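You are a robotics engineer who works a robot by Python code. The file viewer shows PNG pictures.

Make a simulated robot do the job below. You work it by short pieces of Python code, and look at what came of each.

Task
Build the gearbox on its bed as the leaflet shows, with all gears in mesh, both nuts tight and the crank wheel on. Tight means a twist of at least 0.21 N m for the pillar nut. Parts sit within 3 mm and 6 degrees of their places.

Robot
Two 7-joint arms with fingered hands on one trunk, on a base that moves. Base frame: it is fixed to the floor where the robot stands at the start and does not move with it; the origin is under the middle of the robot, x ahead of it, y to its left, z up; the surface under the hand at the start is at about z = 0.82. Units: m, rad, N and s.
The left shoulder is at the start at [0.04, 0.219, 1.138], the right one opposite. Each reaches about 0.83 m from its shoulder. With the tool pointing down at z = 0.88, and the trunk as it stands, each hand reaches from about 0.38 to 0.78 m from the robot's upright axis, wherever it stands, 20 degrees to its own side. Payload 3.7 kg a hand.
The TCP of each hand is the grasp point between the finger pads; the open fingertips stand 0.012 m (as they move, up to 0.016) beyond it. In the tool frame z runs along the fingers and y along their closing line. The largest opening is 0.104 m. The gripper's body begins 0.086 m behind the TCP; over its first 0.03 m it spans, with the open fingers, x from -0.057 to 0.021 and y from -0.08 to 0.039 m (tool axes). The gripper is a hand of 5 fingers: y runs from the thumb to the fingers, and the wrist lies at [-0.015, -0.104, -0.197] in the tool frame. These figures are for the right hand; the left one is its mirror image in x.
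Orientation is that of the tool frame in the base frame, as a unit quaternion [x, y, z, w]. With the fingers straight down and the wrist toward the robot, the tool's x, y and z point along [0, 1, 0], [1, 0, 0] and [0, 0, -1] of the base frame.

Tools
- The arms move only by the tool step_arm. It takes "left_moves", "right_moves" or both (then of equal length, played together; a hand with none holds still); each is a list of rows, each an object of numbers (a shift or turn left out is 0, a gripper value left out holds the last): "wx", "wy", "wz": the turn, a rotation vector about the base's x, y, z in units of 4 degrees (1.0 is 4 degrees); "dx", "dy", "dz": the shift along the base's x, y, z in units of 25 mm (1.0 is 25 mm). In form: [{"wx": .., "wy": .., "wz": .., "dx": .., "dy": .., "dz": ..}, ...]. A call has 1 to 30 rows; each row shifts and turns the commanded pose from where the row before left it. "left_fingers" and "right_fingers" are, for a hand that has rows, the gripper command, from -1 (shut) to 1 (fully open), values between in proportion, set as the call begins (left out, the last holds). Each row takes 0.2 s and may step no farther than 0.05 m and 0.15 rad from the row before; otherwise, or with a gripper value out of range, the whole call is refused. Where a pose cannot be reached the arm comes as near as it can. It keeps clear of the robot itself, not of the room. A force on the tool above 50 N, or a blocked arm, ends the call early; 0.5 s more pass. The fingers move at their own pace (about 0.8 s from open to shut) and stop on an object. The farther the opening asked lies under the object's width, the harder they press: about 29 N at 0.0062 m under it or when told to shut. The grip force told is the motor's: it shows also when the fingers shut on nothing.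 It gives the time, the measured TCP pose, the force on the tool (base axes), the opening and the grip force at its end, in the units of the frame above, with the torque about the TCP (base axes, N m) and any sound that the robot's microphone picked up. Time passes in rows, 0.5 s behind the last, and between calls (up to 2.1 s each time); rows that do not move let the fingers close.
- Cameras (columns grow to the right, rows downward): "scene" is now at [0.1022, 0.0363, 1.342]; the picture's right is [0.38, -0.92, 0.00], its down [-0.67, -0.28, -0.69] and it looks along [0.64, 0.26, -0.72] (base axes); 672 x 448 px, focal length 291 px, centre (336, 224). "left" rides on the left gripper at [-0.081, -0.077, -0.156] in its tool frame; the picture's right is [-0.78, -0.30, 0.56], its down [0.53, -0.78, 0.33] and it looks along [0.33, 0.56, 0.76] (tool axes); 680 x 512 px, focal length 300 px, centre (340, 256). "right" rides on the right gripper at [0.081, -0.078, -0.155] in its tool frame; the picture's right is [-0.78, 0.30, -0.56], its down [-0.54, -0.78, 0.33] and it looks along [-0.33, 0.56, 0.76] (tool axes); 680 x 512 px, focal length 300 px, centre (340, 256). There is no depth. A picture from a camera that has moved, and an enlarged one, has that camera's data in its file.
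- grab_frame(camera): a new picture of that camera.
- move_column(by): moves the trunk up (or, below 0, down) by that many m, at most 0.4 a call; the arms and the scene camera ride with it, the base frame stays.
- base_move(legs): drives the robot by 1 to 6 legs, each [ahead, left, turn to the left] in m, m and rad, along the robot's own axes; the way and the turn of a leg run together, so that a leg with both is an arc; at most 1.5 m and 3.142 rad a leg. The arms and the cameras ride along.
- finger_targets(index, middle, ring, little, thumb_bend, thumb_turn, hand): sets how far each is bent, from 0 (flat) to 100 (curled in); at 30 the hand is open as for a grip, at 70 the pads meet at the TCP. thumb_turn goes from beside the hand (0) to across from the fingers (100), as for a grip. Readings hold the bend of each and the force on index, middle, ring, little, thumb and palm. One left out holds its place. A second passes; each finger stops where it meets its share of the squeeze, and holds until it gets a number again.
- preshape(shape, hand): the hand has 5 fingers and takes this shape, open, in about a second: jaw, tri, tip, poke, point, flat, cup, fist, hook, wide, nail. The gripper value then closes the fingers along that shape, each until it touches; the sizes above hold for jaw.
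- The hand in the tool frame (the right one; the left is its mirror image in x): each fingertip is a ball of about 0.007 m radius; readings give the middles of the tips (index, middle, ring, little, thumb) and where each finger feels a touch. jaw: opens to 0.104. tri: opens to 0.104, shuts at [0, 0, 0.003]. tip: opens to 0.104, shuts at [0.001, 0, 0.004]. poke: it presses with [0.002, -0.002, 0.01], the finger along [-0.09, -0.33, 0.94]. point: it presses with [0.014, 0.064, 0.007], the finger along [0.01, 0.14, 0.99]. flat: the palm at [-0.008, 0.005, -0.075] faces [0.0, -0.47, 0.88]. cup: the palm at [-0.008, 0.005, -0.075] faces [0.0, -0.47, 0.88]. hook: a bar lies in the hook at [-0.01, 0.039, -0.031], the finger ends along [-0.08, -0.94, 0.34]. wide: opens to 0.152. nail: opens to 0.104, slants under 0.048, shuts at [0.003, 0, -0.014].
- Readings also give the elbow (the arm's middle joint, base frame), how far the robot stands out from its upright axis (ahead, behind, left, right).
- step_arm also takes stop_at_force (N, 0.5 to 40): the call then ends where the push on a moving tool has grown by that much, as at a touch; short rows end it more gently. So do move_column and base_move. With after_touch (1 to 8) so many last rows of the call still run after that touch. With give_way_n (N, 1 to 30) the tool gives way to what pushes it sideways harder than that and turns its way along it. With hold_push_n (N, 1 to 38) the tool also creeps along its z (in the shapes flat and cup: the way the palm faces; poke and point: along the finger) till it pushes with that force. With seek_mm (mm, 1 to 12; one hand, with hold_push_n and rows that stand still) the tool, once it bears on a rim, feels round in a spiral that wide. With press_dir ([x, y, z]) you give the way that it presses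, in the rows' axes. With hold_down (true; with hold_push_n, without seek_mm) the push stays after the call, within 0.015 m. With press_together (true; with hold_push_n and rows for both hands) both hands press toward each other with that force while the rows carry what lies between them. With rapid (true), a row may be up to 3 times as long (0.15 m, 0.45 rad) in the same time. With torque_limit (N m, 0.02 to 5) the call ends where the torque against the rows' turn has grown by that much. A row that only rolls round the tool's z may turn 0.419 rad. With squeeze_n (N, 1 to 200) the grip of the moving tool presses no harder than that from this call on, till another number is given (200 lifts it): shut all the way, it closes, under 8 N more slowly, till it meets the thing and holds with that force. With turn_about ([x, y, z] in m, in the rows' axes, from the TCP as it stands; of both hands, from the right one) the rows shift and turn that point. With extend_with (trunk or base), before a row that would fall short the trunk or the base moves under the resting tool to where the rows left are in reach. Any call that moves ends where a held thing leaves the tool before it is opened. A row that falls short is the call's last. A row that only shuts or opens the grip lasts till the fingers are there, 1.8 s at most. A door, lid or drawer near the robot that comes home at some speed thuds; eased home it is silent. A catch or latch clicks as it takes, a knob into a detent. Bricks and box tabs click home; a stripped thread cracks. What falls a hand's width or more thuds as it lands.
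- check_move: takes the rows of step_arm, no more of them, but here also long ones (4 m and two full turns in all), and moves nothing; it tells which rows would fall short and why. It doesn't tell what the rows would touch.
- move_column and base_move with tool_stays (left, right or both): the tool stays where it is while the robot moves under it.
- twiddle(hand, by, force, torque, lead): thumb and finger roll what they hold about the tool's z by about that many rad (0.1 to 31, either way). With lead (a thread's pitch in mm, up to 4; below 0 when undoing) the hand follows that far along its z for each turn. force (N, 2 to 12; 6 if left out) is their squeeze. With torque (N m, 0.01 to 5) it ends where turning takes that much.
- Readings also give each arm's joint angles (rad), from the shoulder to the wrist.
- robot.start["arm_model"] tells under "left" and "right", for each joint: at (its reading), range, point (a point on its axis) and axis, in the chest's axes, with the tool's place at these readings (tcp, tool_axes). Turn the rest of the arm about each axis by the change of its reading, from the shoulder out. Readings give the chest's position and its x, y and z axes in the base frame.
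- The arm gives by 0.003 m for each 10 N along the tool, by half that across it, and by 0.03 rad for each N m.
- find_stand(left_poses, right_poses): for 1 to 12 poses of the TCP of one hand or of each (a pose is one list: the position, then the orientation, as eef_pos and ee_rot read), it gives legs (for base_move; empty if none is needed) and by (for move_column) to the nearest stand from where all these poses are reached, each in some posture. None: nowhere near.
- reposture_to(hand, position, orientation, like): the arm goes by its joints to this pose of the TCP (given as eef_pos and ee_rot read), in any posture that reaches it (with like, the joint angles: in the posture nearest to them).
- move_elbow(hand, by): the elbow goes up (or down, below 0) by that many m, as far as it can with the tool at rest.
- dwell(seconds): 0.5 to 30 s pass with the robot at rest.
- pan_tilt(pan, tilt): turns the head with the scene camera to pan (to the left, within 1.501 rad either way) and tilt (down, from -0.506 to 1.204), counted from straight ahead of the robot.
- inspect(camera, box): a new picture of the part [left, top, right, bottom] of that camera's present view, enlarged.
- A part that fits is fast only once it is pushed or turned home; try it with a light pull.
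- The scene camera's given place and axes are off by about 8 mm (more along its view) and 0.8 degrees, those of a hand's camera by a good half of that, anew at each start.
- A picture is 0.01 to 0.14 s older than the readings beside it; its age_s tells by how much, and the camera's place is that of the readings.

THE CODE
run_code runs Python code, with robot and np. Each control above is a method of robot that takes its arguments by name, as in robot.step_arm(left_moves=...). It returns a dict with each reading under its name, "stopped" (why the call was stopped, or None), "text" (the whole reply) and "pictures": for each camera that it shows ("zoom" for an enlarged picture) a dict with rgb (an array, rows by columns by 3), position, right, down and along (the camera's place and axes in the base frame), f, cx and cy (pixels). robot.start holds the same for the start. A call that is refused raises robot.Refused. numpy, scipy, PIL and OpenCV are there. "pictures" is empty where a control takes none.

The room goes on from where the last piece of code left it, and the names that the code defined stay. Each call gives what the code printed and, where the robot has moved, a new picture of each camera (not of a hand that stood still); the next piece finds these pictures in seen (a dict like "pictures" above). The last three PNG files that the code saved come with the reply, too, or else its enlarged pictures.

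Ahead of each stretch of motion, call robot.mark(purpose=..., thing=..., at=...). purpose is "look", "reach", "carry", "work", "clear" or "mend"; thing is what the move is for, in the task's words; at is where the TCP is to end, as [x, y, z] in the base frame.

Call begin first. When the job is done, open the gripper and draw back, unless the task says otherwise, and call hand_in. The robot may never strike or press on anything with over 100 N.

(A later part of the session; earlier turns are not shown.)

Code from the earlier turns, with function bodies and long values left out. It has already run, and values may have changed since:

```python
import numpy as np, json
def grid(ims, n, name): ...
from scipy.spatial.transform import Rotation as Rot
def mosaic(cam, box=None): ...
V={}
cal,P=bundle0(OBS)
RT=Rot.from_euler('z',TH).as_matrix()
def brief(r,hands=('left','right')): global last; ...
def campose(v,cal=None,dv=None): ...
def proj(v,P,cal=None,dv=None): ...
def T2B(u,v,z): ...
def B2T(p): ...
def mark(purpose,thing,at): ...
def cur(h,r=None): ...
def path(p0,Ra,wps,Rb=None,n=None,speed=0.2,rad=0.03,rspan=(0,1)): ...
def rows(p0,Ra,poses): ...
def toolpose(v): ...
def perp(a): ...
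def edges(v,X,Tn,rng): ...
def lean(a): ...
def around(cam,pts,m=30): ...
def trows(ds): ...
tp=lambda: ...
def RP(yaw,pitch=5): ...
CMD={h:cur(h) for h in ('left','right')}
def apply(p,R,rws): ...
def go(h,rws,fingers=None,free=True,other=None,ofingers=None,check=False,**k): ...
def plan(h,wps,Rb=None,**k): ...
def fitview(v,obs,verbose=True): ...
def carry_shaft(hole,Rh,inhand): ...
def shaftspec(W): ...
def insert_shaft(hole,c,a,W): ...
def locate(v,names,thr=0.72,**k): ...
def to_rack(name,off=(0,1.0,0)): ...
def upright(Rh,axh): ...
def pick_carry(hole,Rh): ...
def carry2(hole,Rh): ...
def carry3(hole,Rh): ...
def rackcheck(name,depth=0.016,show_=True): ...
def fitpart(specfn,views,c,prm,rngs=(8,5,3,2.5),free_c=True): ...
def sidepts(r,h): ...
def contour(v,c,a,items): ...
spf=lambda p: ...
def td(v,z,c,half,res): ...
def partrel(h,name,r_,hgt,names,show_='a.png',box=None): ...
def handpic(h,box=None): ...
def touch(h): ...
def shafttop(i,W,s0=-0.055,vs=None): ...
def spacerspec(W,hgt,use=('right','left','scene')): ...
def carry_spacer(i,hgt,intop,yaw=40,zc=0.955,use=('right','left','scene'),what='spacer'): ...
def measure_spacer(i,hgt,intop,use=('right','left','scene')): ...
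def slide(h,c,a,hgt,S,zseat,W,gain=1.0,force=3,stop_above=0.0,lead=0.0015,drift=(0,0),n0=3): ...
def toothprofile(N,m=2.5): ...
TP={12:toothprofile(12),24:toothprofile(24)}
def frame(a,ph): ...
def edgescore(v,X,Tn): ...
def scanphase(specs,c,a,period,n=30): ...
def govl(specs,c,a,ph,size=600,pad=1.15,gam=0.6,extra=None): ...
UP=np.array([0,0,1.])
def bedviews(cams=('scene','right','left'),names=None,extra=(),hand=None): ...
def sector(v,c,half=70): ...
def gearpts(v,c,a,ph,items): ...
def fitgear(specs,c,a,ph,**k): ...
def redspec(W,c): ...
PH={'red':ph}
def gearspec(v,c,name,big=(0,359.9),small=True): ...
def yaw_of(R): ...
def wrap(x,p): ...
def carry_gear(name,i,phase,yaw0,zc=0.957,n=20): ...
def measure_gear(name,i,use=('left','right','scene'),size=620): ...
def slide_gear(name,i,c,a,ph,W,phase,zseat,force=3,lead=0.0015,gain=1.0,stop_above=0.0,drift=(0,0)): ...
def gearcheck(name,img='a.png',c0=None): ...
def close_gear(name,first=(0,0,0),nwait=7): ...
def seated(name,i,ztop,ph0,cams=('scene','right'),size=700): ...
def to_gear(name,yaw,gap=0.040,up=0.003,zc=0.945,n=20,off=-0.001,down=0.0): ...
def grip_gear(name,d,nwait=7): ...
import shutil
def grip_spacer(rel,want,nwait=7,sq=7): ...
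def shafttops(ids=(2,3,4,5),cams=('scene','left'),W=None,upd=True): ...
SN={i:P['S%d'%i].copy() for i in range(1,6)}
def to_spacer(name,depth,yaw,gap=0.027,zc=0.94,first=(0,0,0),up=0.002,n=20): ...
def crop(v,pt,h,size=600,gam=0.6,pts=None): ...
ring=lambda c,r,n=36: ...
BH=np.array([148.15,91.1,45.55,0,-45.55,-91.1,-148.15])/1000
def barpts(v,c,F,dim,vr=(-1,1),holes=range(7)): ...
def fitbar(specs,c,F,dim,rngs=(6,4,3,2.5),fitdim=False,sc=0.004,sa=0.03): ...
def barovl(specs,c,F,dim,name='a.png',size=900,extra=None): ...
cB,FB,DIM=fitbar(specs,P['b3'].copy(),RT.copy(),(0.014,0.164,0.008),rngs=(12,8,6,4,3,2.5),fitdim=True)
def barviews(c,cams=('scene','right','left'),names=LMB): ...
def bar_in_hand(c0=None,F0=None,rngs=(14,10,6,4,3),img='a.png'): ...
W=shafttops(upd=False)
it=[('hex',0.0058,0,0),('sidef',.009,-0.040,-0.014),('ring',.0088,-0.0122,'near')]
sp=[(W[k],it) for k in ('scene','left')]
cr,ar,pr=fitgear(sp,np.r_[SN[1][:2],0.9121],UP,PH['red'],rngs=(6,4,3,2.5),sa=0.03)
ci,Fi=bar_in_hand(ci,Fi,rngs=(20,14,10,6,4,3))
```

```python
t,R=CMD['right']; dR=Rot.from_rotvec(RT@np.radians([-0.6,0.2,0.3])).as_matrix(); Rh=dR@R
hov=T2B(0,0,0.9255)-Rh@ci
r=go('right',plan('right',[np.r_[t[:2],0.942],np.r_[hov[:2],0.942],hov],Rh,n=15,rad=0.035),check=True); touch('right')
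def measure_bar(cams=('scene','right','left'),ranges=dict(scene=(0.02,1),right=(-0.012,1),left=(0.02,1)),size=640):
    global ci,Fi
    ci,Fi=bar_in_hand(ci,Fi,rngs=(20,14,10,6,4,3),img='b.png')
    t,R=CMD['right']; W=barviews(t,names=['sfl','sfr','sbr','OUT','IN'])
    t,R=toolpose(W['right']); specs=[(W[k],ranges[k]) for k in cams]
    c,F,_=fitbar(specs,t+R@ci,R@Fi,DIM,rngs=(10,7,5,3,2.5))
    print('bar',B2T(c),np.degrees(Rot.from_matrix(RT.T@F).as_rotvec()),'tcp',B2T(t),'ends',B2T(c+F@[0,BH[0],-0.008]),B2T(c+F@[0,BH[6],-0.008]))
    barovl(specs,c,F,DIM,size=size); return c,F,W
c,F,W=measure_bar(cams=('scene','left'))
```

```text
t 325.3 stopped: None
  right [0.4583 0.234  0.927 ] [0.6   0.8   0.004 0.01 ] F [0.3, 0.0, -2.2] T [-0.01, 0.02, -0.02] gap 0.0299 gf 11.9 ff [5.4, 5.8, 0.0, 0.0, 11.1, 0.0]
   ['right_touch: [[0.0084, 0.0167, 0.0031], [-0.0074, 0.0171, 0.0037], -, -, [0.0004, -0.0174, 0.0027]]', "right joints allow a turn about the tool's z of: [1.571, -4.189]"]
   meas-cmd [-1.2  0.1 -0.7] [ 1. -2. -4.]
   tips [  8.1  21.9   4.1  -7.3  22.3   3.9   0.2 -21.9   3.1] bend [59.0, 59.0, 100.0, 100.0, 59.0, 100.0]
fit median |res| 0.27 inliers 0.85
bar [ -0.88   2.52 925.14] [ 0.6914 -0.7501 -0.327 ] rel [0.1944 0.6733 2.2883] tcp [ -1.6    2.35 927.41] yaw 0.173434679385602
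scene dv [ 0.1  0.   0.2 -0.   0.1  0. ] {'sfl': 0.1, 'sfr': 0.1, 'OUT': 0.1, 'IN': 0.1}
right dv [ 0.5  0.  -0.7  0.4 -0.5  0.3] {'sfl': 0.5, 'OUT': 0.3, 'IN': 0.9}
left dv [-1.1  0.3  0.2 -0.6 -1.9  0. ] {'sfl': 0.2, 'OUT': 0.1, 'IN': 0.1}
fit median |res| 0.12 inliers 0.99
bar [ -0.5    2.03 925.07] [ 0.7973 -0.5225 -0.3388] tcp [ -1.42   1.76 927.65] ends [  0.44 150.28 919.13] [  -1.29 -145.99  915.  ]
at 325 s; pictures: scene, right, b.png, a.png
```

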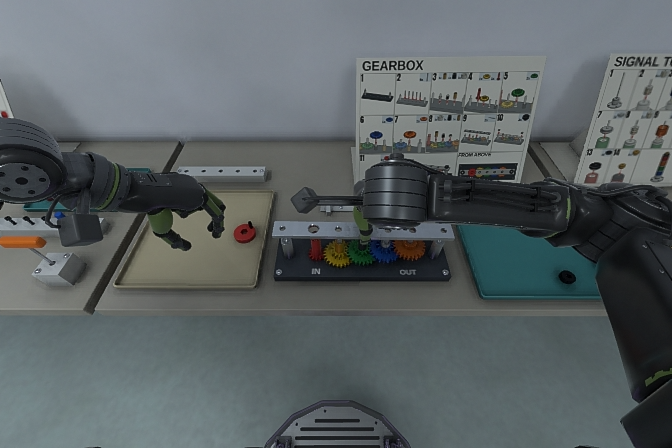

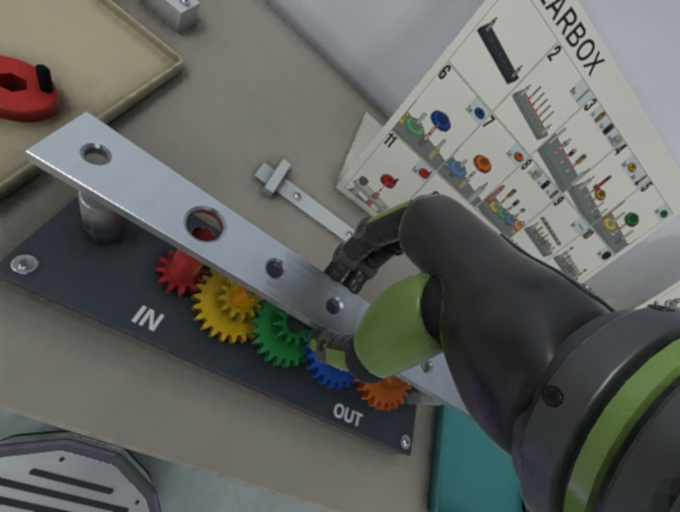

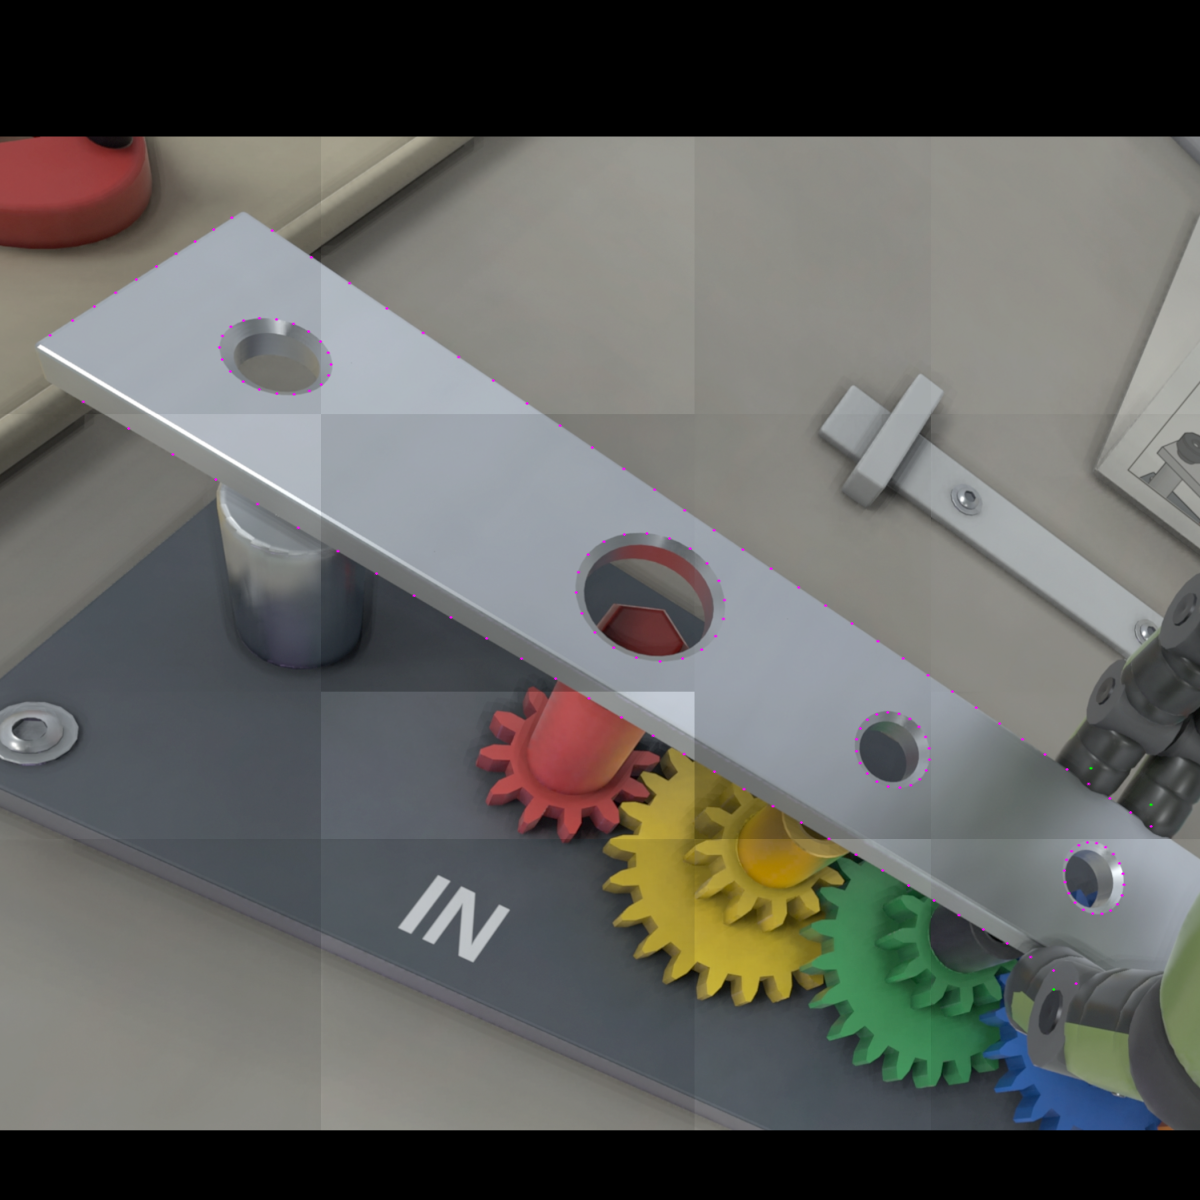

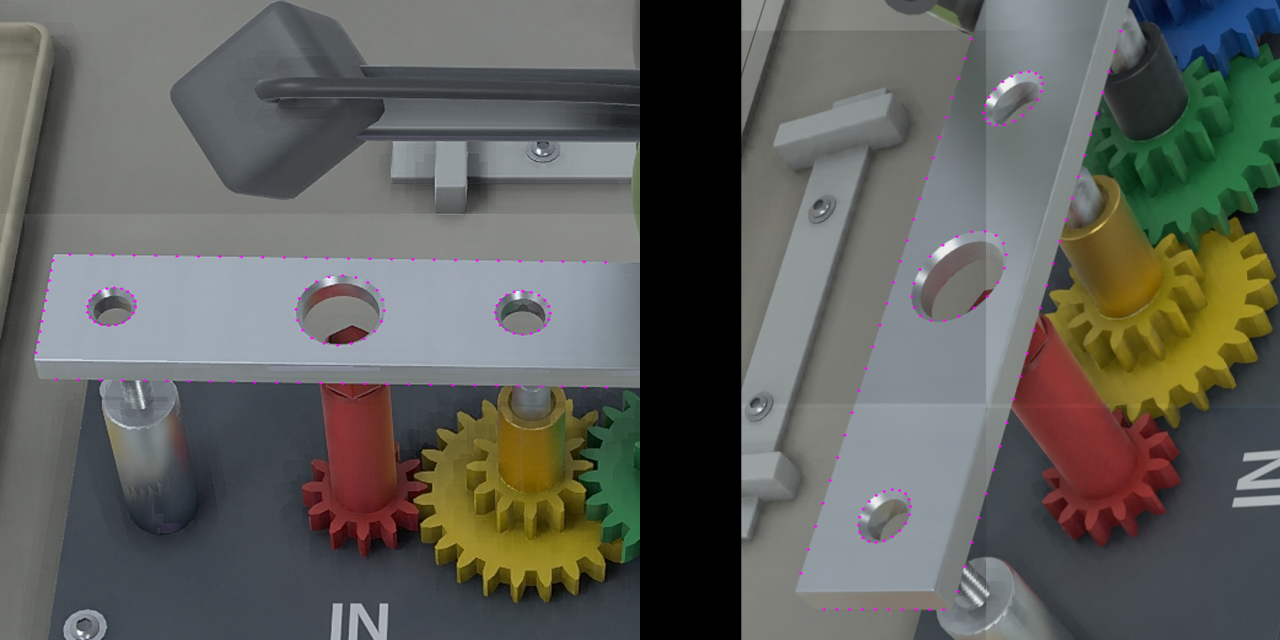

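```python
def bar_rows(c,F,W,ztop,n0,down,extra=(0,0,0),off=(0,0)):
    tcp=toolpose(W['right'])[0]; rv=-Rot.from_matrix(RT.T@F).as_rotvec()+np.radians(extra); dR=Rot.from_rotvec(RT@rv).as_matrix()
    d=T2B(off[0],off[1],ztop)+dR@(tcp-c)-tcp; t,R=cur('right')
    return rows(t,R,path(t,R,[t+d],dR@R,n=n0))+trows([(0,0,-x) for x in down])
rr=bar_rows(c,F,W,0.9215,3,(2.5,3,3,2.2),extra=(-0.25,0,0),off=(0.2,0))
r=go('right',rr,free=False,stop_at_force=3); touch('right')
c,F,W=measure_bar(cams=('scene','left'))
```

```text
t 327.3 stopped: None
  right [0.4606 0.2333 0.9129] [ 0.598  0.802 -0.007  0.015] F [1.2, -0.4, -1.8] T [-0.01, 0.02, -0.02] gap 0.0298 gf 11.9 ff [5.2, 6.0, 0.1, 0.0, 11.3, 0.0]
   ['right_touch: [[0.0084, 0.0161, 0.0025], [-0.0088, 0.0166, 0.0041], -, -, [-0.0006, -0.0169, 0.0029]]', "right joints allow a turn about the tool's z of: [1.571, -4.189]"]
   meas-cmd [ 0.6  0.7 -0.2] [-2.  1. -3.]
   tips [  8.   21.9   2.9  -8.8  21.    3.8   0.8 -22.9   3.1] bend [59.0, 59.0, 100.0, 100.0, 59.0, 100.0]
fit median |res| 0.65 inliers 0.68
bar [  1.74  -2.44 910.89] [ 1.9949 -3.1929 -0.0606] rel [-1.4265  1.3042  4.6357] tcp [  0.39  -0.89 915.47] yaw 0.4936777961493087
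scene dv [ 0.2  0.1  0.2 -0.   0.1 -0. ] {'sfl': 0.1, 'sfr': 0.1, 'OUT': 0.1, 'IN': 0.1}
right dv [ 0.1  0.5  0.5 -0.7 -0.3 -1.8] {'OUT': 0.2, 'IN': 0.4}
left dv [-1.1  0.3  0.2 -0.6 -1.7  0.1] {'sfl': 0.2, 'OUT': 0.1, 'IN': 0.1}
fit median |res| 0.11 inliers 0.98
bar [  0.24  -0.9  911.3 ] [ 1.7888 -0.4252 -0.1569] tcp [ -0.38  -0.89 913.66] ends [  0.69 147.43 907.93] [  -0.09 -148.72  898.68]
at 327 s; pictures: scene, right, b.png, a.png
```

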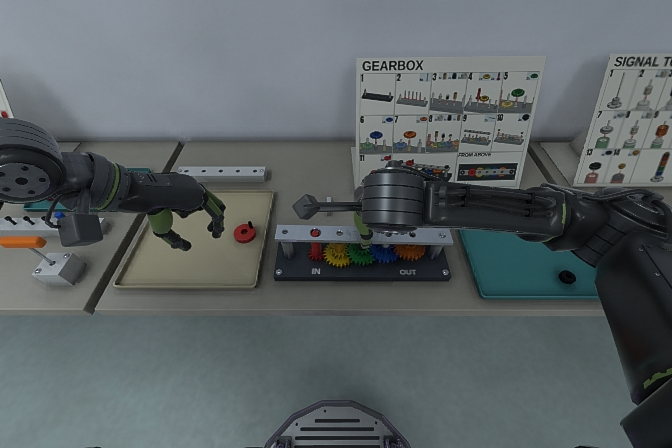

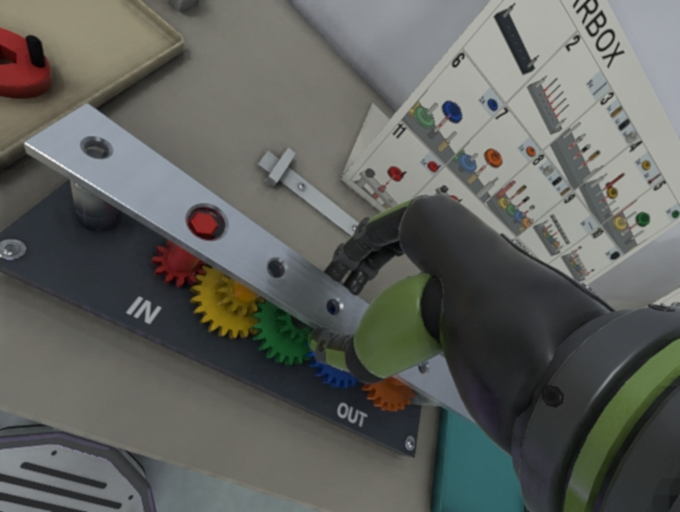

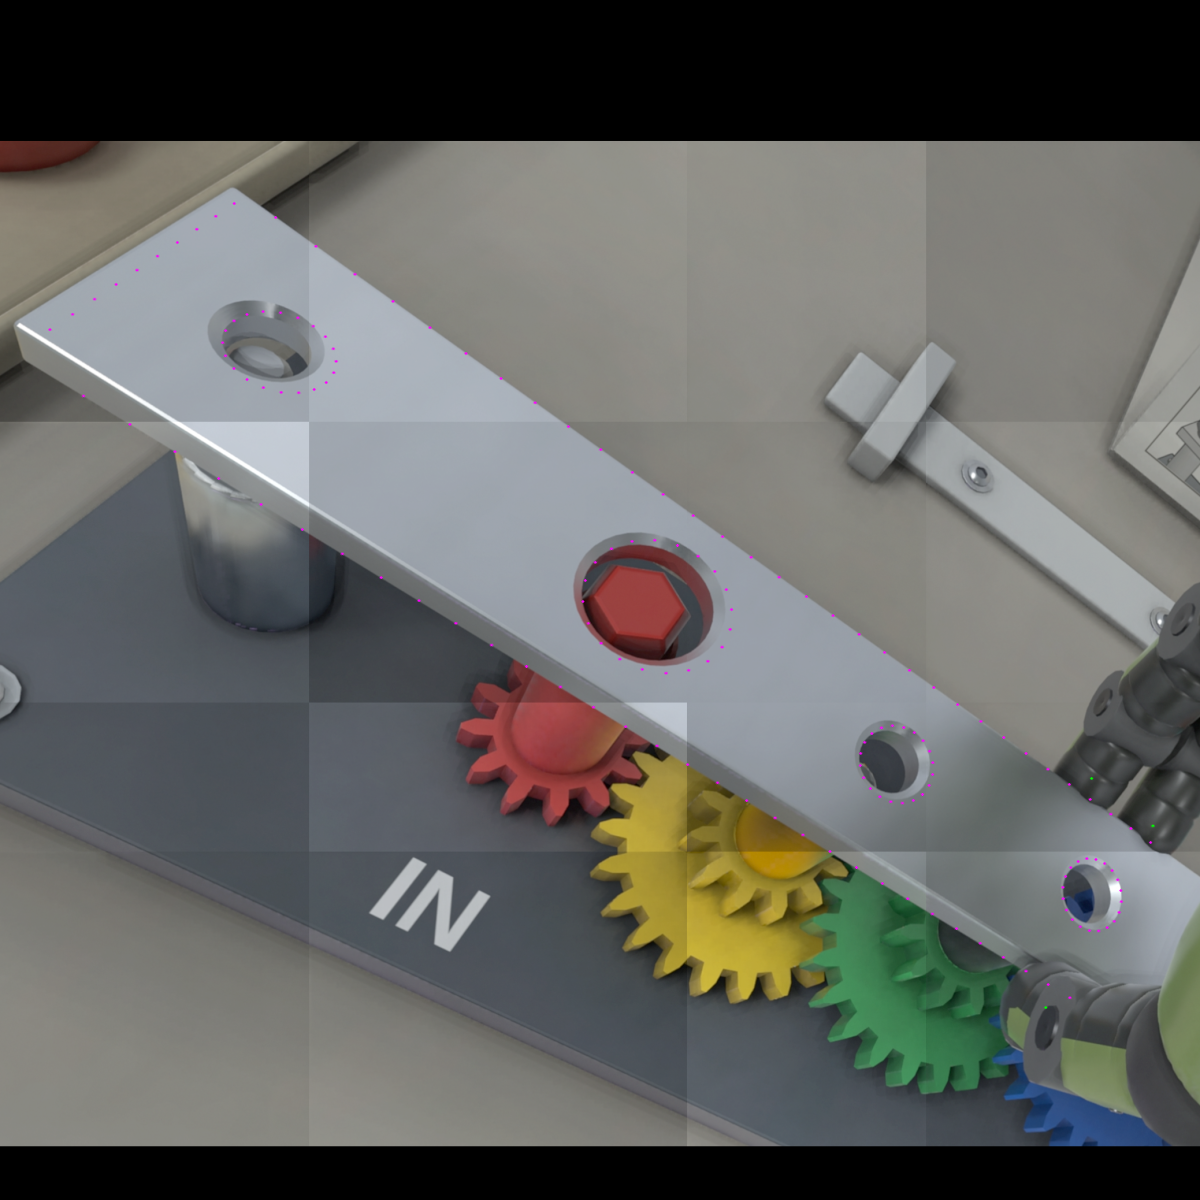

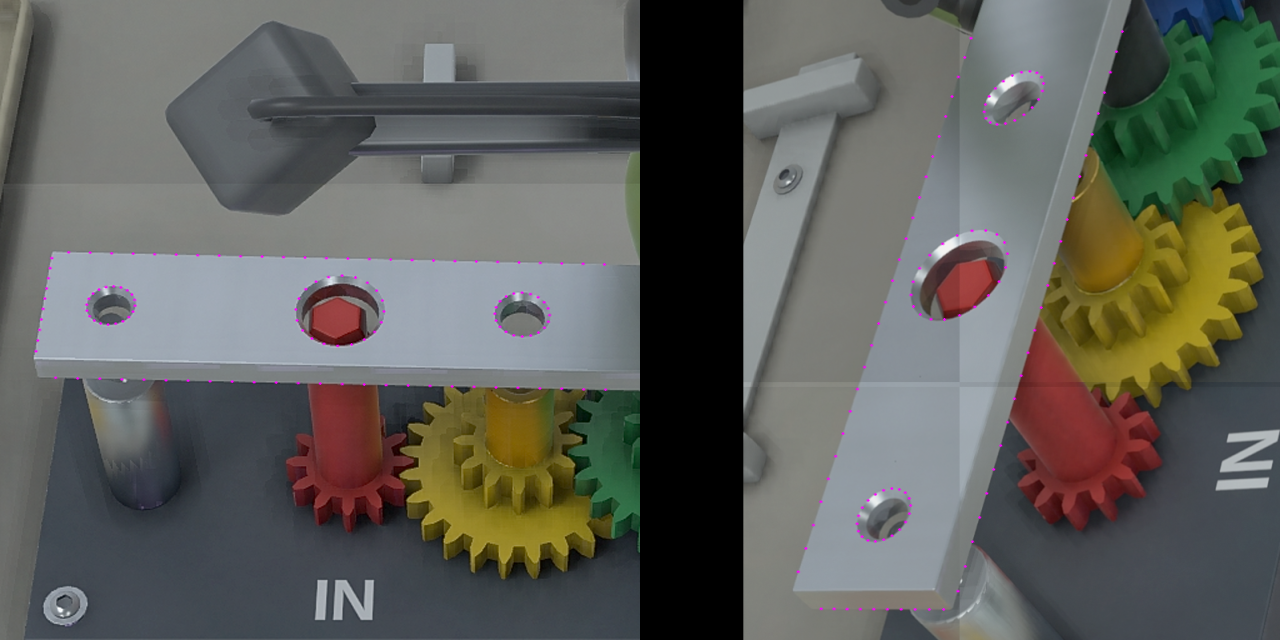

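```python
ci,Fi=(lambda t,R:(R.T@(c-t),R.T@F))(*toolpose(W['right']))
rr=bar_rows(c,F,W,0.9095,4,(),extra=(-0.1,0,0.03),off=(0,0.0))
r=go('right',rr,free=False,stop_at_force=3); touch('right')
def measure_bar(cams=('scene','left'),ranges=dict(scene=(0.02,1),right=(-0.012,1),left=(0.02,1)),size=800,c0=None,F0=None):
    t,R=CMD['right']; W=barviews(t,names=['sfl','sfr','sbr','OUT','IN'])
    specs=[(W[k],ranges[k]) for k in cams]; best=None
    for rx in (-1,0,1,2):
        for dz in (-0.002,0,0.002):
            cc=(c0 if c0 is not None else T2B(0,0,t[2]-0.002))+[0,0,dz]; FF=RT@Rot.from_rotvec(np.radians([rx,0,0])).as_matrix()
            s=sum(edgescore(v,*barpts(v,cc,FF,DIM,vr)) for v,vr in specs)
            if best is None or s>best[0]: best=(s,cc,FF)
    c,F,_=fitbar(specs,best[1],best[2],DIM,rngs=(12,8,5,3,2.5)); t,R=toolpose(W['right'])
    print('bar',B2T(c),np.degrees(Rot.from_matrix(RT.T@F).as_rotvec()),'tcp',B2T(t),'ends',B2T(c+F@[0,BH[0],-0.008]),B2T(c+F@[0,BH[6],-0.008]))
    barovl(specs,c,F,DIM,size=size); return c,F,W
c,F,W=measure_bar()
```

```text
t 328.5 stopped: None
  right [0.4613 0.2344 0.911 ] [ 0.597  0.802 -0.017  0.026] F [0.6, -0.2, -1.9] T [-0.01, 0.01, 0.05] gap 0.0299 gf 12.2 ff [5.0, 6.4, 0.0, 0.0, 11.5, 0.1]
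   ['right_touch: [[0.0079, 0.0173, 0.003], [-0.0089, 0.0163, 0.004], -, -, [-0.0001, -0.017, 0.0027]]', "right joints allow a turn about the tool's z of: [1.571, -4.189]"]
   meas-cmd [ 1.8  0.6 -0.3] [ 1. -4. -5.]
   tips [  8.   21.9   2.9  -8.8  21.    3.8   0.8 -22.9   3.1] bend [59.0, 59.0, 100.0, 100.0, 59.0, 100.0]
scene dv [ 0.1  0.   0.2 -0.   0.1 -0. ] {'sfl': 0.1, 'sfr': 0.1, 'OUT': 0.1, 'IN': 0.1}
right dv [ 0.7 -0.2 -0.2  0.6  0.8 -0.5] {'OUT': 0.2, 'IN': 0.2}
left dv [-1.1  0.3  0.2 -0.7 -1.8  0.1] {'sfl': 0.2, 'OUT': 0.1, 'IN': 0.1}
fit median |res| 0.13 inliers 0.98
bar [  0.54   0.21 908.56] [-2.2373 -0.4625 -0.0466] tcp [  0.07   0.12 910.88] ends [  0.75 147.94 894.78] [   0.46 -148.14  906.35]
at 329 s; pictures: scene, right, a.png
```

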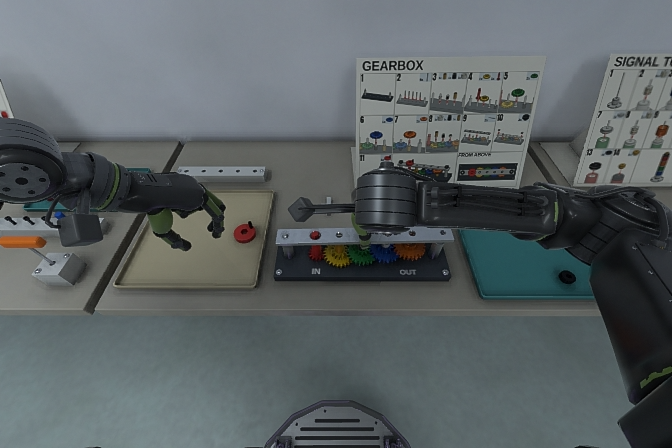

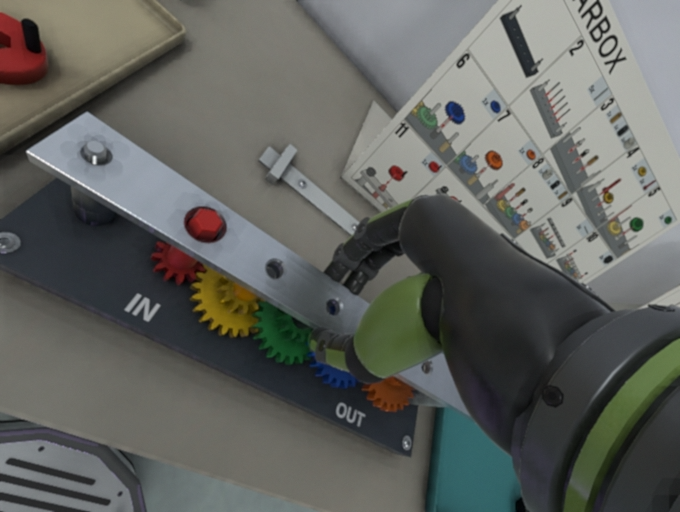

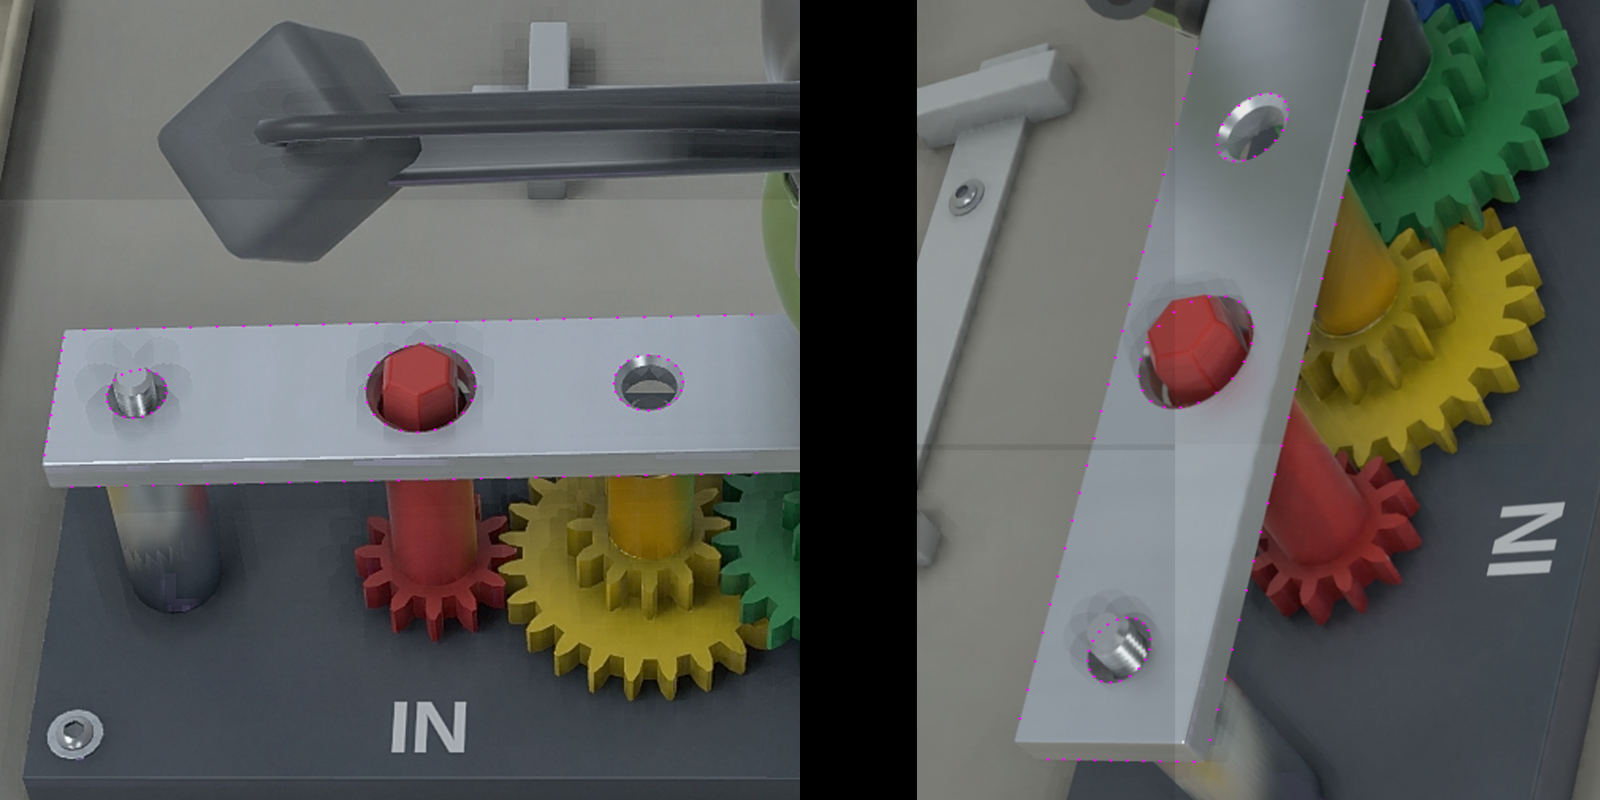

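```python
rr=bar_rows(c,F,W,0.9028,4,(2,2,1.4,0.9),extra=(-0.15,0,0),off=(0,0.0))
r=go('right',rr,free=False,stop_at_force=4); touch('right')
c,F,W=measure_bar()
```

```text
t 330.4 stopped: None
  right [0.4592 0.2343 0.8998] [ 0.596  0.803 -0.011  0.011] F [0.6, -0.4, -0.6] T [0.01, -0.04, -0.04] gap 0.0296 gf 12.1 ff [5.1, 6.1, 0.1, 0.0, 10.8, 0.0]
   ['right_touch: [[0.0082, 0.0169, 0.0036], [-0.009, 0.016, 0.0047], -, -, [0.0, -0.0173, 0.0029]]', "right joints allow a turn about the tool's z of: [1.571, -4.189]"]
   meas-cmd [0.3 1.4 0.5] [-4. -3. -3.]
   tips [  8.2  20.8   3.8  -8.8  21.    3.8   0.8 -22.9   3.1] bend [59.0, 59.0, 100.0, 100.0, 59.0, 100.0]
scene dv [ 0.2 -0.   0.2  0.   0.1 -0. ] {'sfl': 0.0, 'sfr': 0.1, 'OUT': 0.1, 'IN': 0.1}
right dv [ 0.6 -0.3  1.4  1.   1.2 -1. ] {'OUT': 0.4, 'IN': 0.3}
left dv [-1.1  0.3  0.1 -0.6 -1.8  0.1] {'sfl': 0.2, 'OUT': 0.1, 'IN': 0.1}
fit median |res| 0.13 inliers 0.95
bar [ -0.38   0.62 896.78] [ 0.1007 -0.3872  0.2241] tcp [ -0.8    0.68 899.2 ] ends [ -0.91 148.78 889.03] [   0.25 -147.52  888.52]
at 330 s; pictures: scene, right, a.png
```

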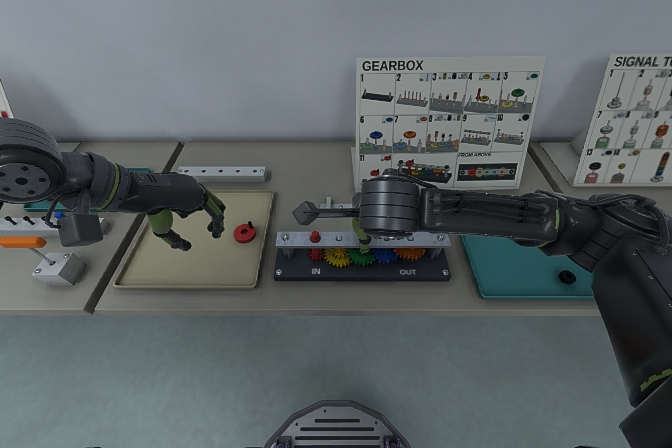

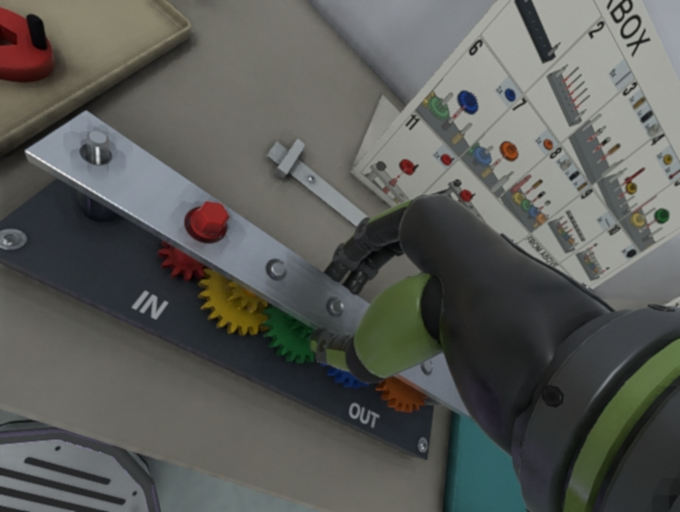

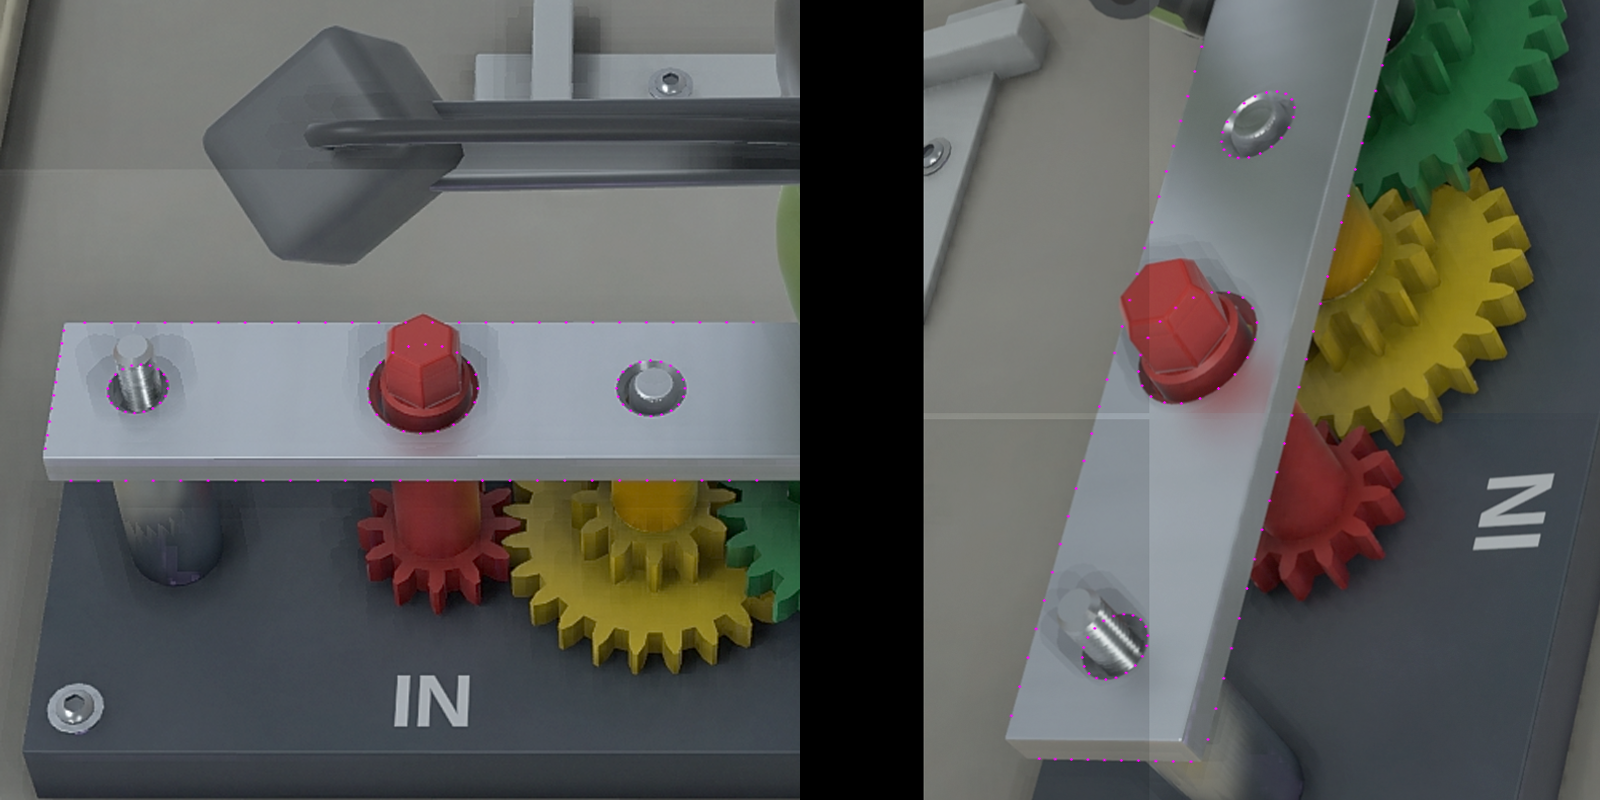

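```python
ims=[]
for n in ('nutA','nutB'):
    print(n,B2T(P[n]))
    L=[]
    for k,v in V.items():
        uv=proj(v,P[n]); dd=campose(v)[0].T@(P[n]-campose(v)[1])
        if dd[2]>0 and 60<uv[0]<v['rgb'].shape[1]-60 and 60<uv[1]<v['rgb'].shape[0]-60 and v['rgb'][int(uv[1])-40:int(uv[1])+40,int(uv[0])-40:int(uv[0])+40].sum()>0: L.append((dd[2],k))
    L.sort(); print(L)
    for dd,k in L[:4]:
        v=V[k]; ims.append(crop(v,P[n]-[0,0,0.006],int(v['f']*0.03/dd),size=480,gam=0.45,pts=ring(P[n],0.014,24)))
grid(ims,4,'a.png')
```

```text
nutA [ 153.28 -272.72  837.06]
[(np.float64(0.18974632503212216), 'r4'), (np.float64(0.2678915235665308), 'r5'), (np.float64(0.4156879376324934), 'l10'), (np.float64(0.43090110357983047), 'r2'), (np.float64(0.5357728688960147), 'r0'), (np.float64(0.592858726904938), 'r1'), (np.float64(0.6998610468162828), 's1'), (np.float64(0.7012597260847757), 's5'), (np.float64(0.7421094156060263), 's0')]
nutB [ -47.21 -406.32  837.04]
[(np.float64(0.27981581399063427), 'r2'), (np.float64(0.40029565618226437), 'l10'), (np.float64(0.5113505694878245), 'r0'), (np.float64(0.5261241313443124), 'r1'), (np.float64(0.5723834714543752), 's1'), (np.float64(0.5950073251765045), 's0')]
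at 330 s; pictures: a.png
```

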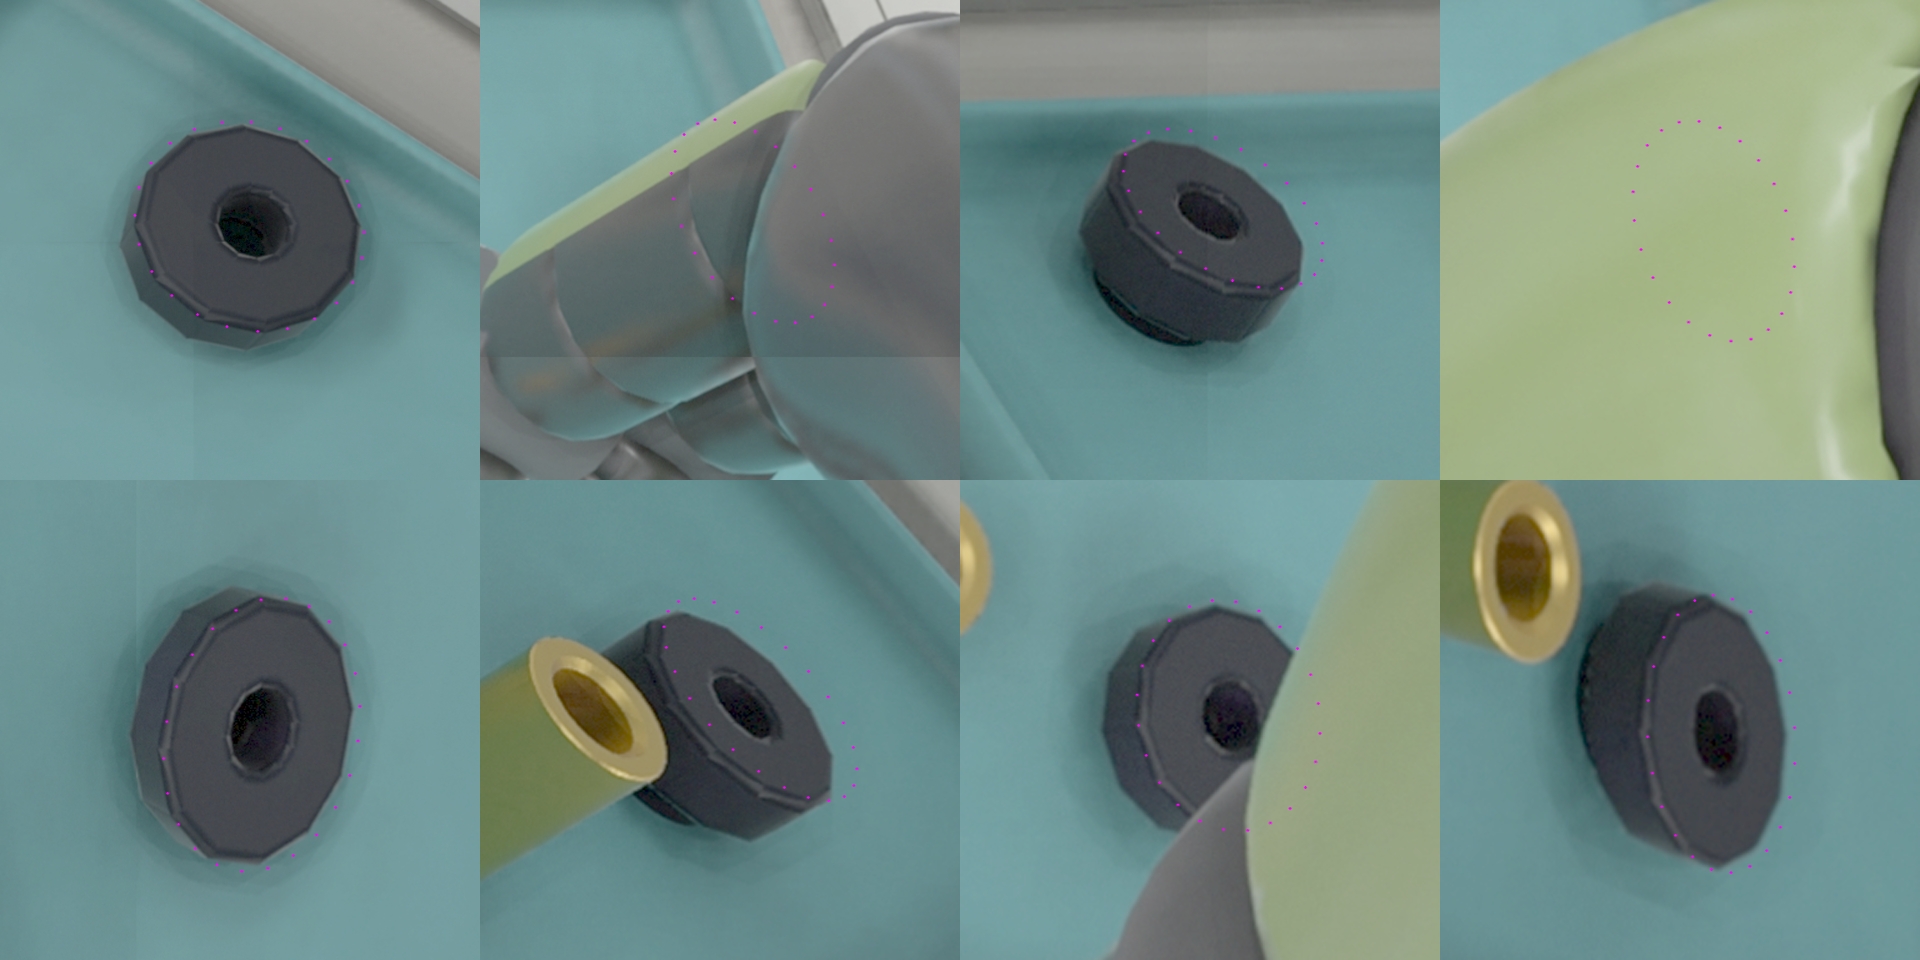

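```python
def polyTP(Rc_):
    X=[];T_=[]
    for i in range(12):
        g=i*np.pi/6; n_=np.array([np.cos(g),np.sin(g),0]); t_=np.array([-np.sin(g),np.cos(g),0])
        for w in (-0.7,-0.25,0.25,0.7): X.append(n_*Rc_*np.cos(np.pi/12)+t_*w*Rc_*np.sin(np.pi/12)); T_.append(t_)
    return np.array(X),np.array(T_)
TP[112]=polyTP(0.014)   # phase = direction of a flat's normal
def nutspec(v,c,near=True):
    s=sector(v,c,78); it=[('teeth',112,-0.0008,0,(s[0]+180,s[1]+180))]
    if near: it.append(('teeth',112,-0.0094,0,s))
    return it
NU={}; ims=[]
sc=mosaic('scene',[520,240,620,310]); sc['dv']=W['scene']['dv']
for n,vs in (('nutA',[V['r4'],V['s1'],V['s5']]),('nutB',[V['r2'],V['r1'],sc])):
    sp=[(v,nutspec(v,P[n])) for v in vs]
    ph0=scanphase(sp[:1],P[n],UP,np.radians(30))
    c_,a_,ph_=fitgear(sp,P[n],UP,ph0,sa=0.002,rngs=(6,4,3,2.5)); print(n,B2T(c_),np.degrees(ph_)); NU[n]=(c_,ph_)
    ims+=govl(sp,c_,a_,ph_,size=520,pad=1.3,gam=0.45)
grid(ims,3,'a.png')
# leaflet plane from the stored views
s=V['s1']; 
for k in ('s1','r3','r0','r1','l1'):
    print(k,[np.round(proj(V[k],q)) for q in (T2B(206,5,0.82),T2B(285,10,1.108),T2B(206,-415,0.82),T2B(285,-410,1.108))])
```

```text
fit median |res| 0.73 inliers 0.69
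nutA [ 153.8  -272.88  836.24] 21.966732596630273
fit median |res| 0.60 inliers 0.83
nutB [ -47.17 -406.39  836.6 ] 30.072445090106537
s1 [array([2129., 1145.]), array([2148.,  344.]), array([3114., 1147.]), array([3429.,  344.])]
r3 [array([2227.,  858.]), array([3399.,   12.]), array([2725., 2310.]), array([4582., 2085.])]
r0 [array([740., 686.]), array([  935., -1134.]), array([2123., 1303.]), array([2799.,  543.])]
r1 [array([1845., 1505.]), array([2639.,  706.]), array([2741., 2105.]), array([3627., 1738.])]
l1 [array([3886., -141.]), array([ 3832., -2594.]), array([ 7048., -2512.]), array([ 12841., -13091.])]
at 330 s; pictures: a.png
```

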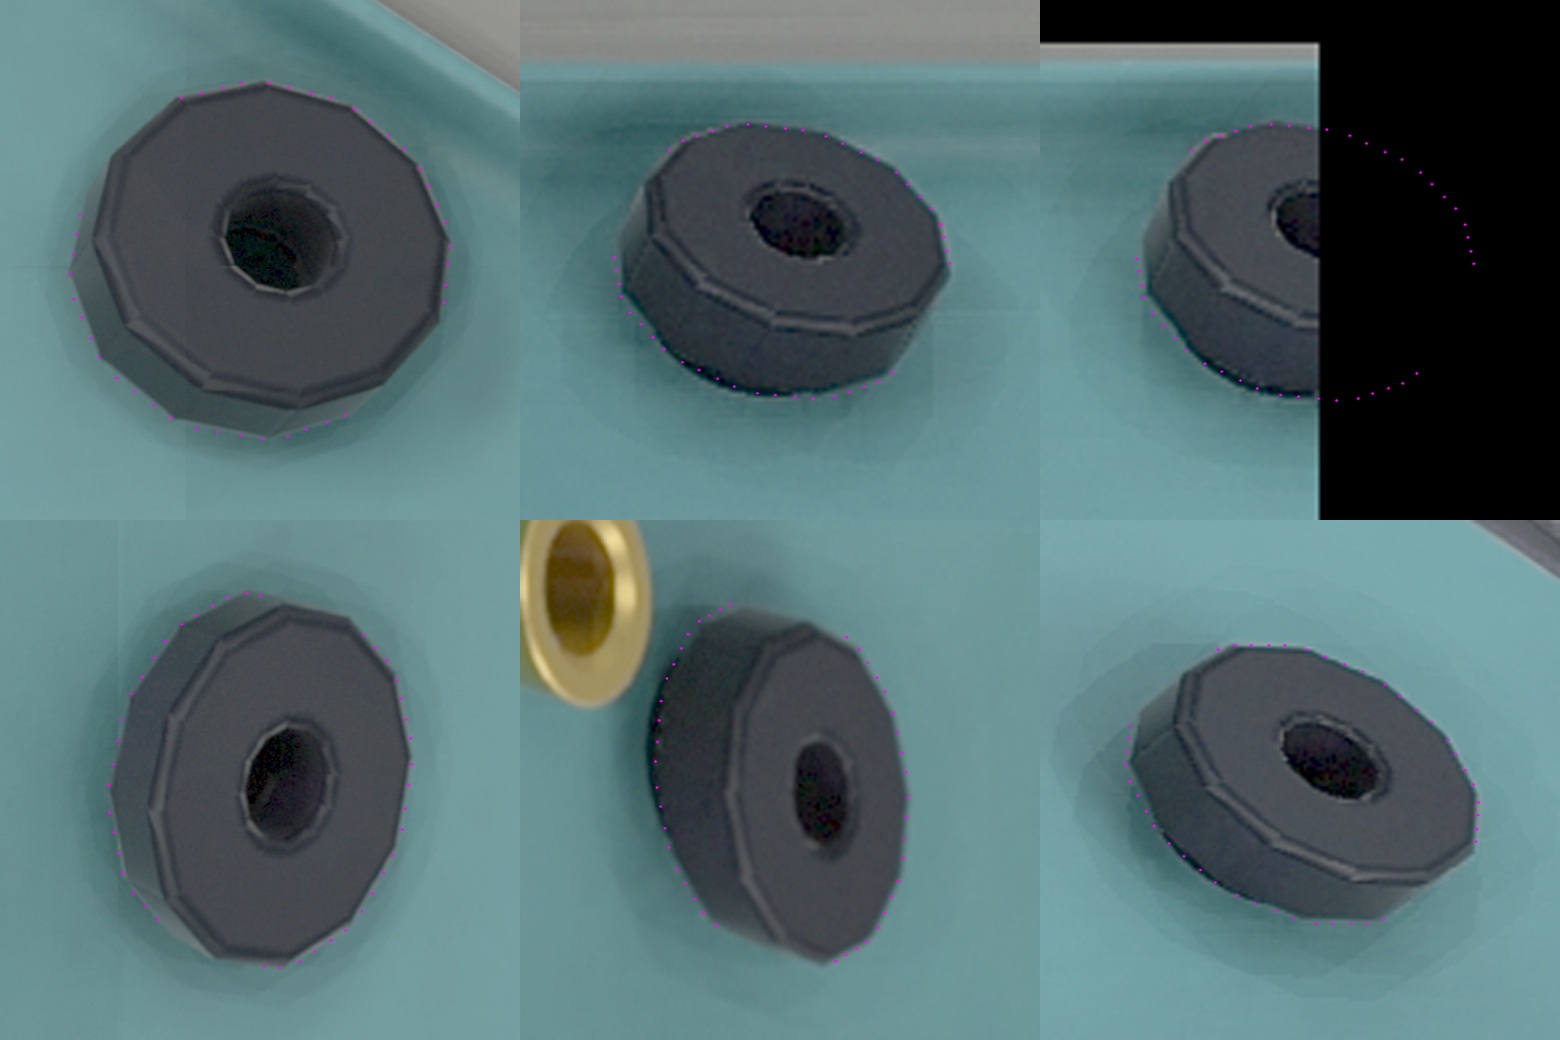

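```python
s=V['s1']; Rc,tc=campose(s)
d=Rc@np.array([(545.5*6-s['cx'])/s['f'],(56.5*6-s['cy'])/s['f'],1]); k=((T2B(206,-415,0.82)-tc)@RT[:,1])/(d@RT[:,1]); print('leaflet top right',B2T(tc+k*d))
best=[]
for Rc_ in (0.0136,0.0138,0.014):
    for th in (0.008,0.009,0.010):
        TP[112]=polyTP(Rc_); tot=0
        for n,vs in (('nutA',[V['r4'],V['s1']]),('nutB',[V['r2'],sc])):
            sp=[(v,[('teeth',112,-0.0006,0,tuple(x+180 for x in sector(v,P[n],78))),('teeth',112,-th+0.0004,0,sector(v,P[n],78))]) for v in vs]
            c_,a_,ph_=fitgear(sp,NU[n][0],UP,NU[n][1],sa=0.002,rngs=(4,3,2.5),verbose=False)
            tot+=sum(edgescore(v,*gearpts(v,c_,a_,ph_,it)) for v,it in sp)
        best.append((tot,Rc_,th,B2T(c_)[2]))
for b in sorted(best,reverse=True)[:4]: print(b)
```

```text
leaflet top right [ 371.09 -415.   1076.93]
(np.float64(11.338521627321569), 0.0138, 0.01, np.float64(836.73))
(np.float64(11.256574811746482), 0.0136, 0.01, np.float64(837.16))
(np.float64(11.248093499208778), 0.0136, 0.009, np.float64(837.34))
(np.float64(11.213864176100794), 0.014, 0.009, np.float64(836.44))
at 330 s; pictures: none, as the robot has not moved
```

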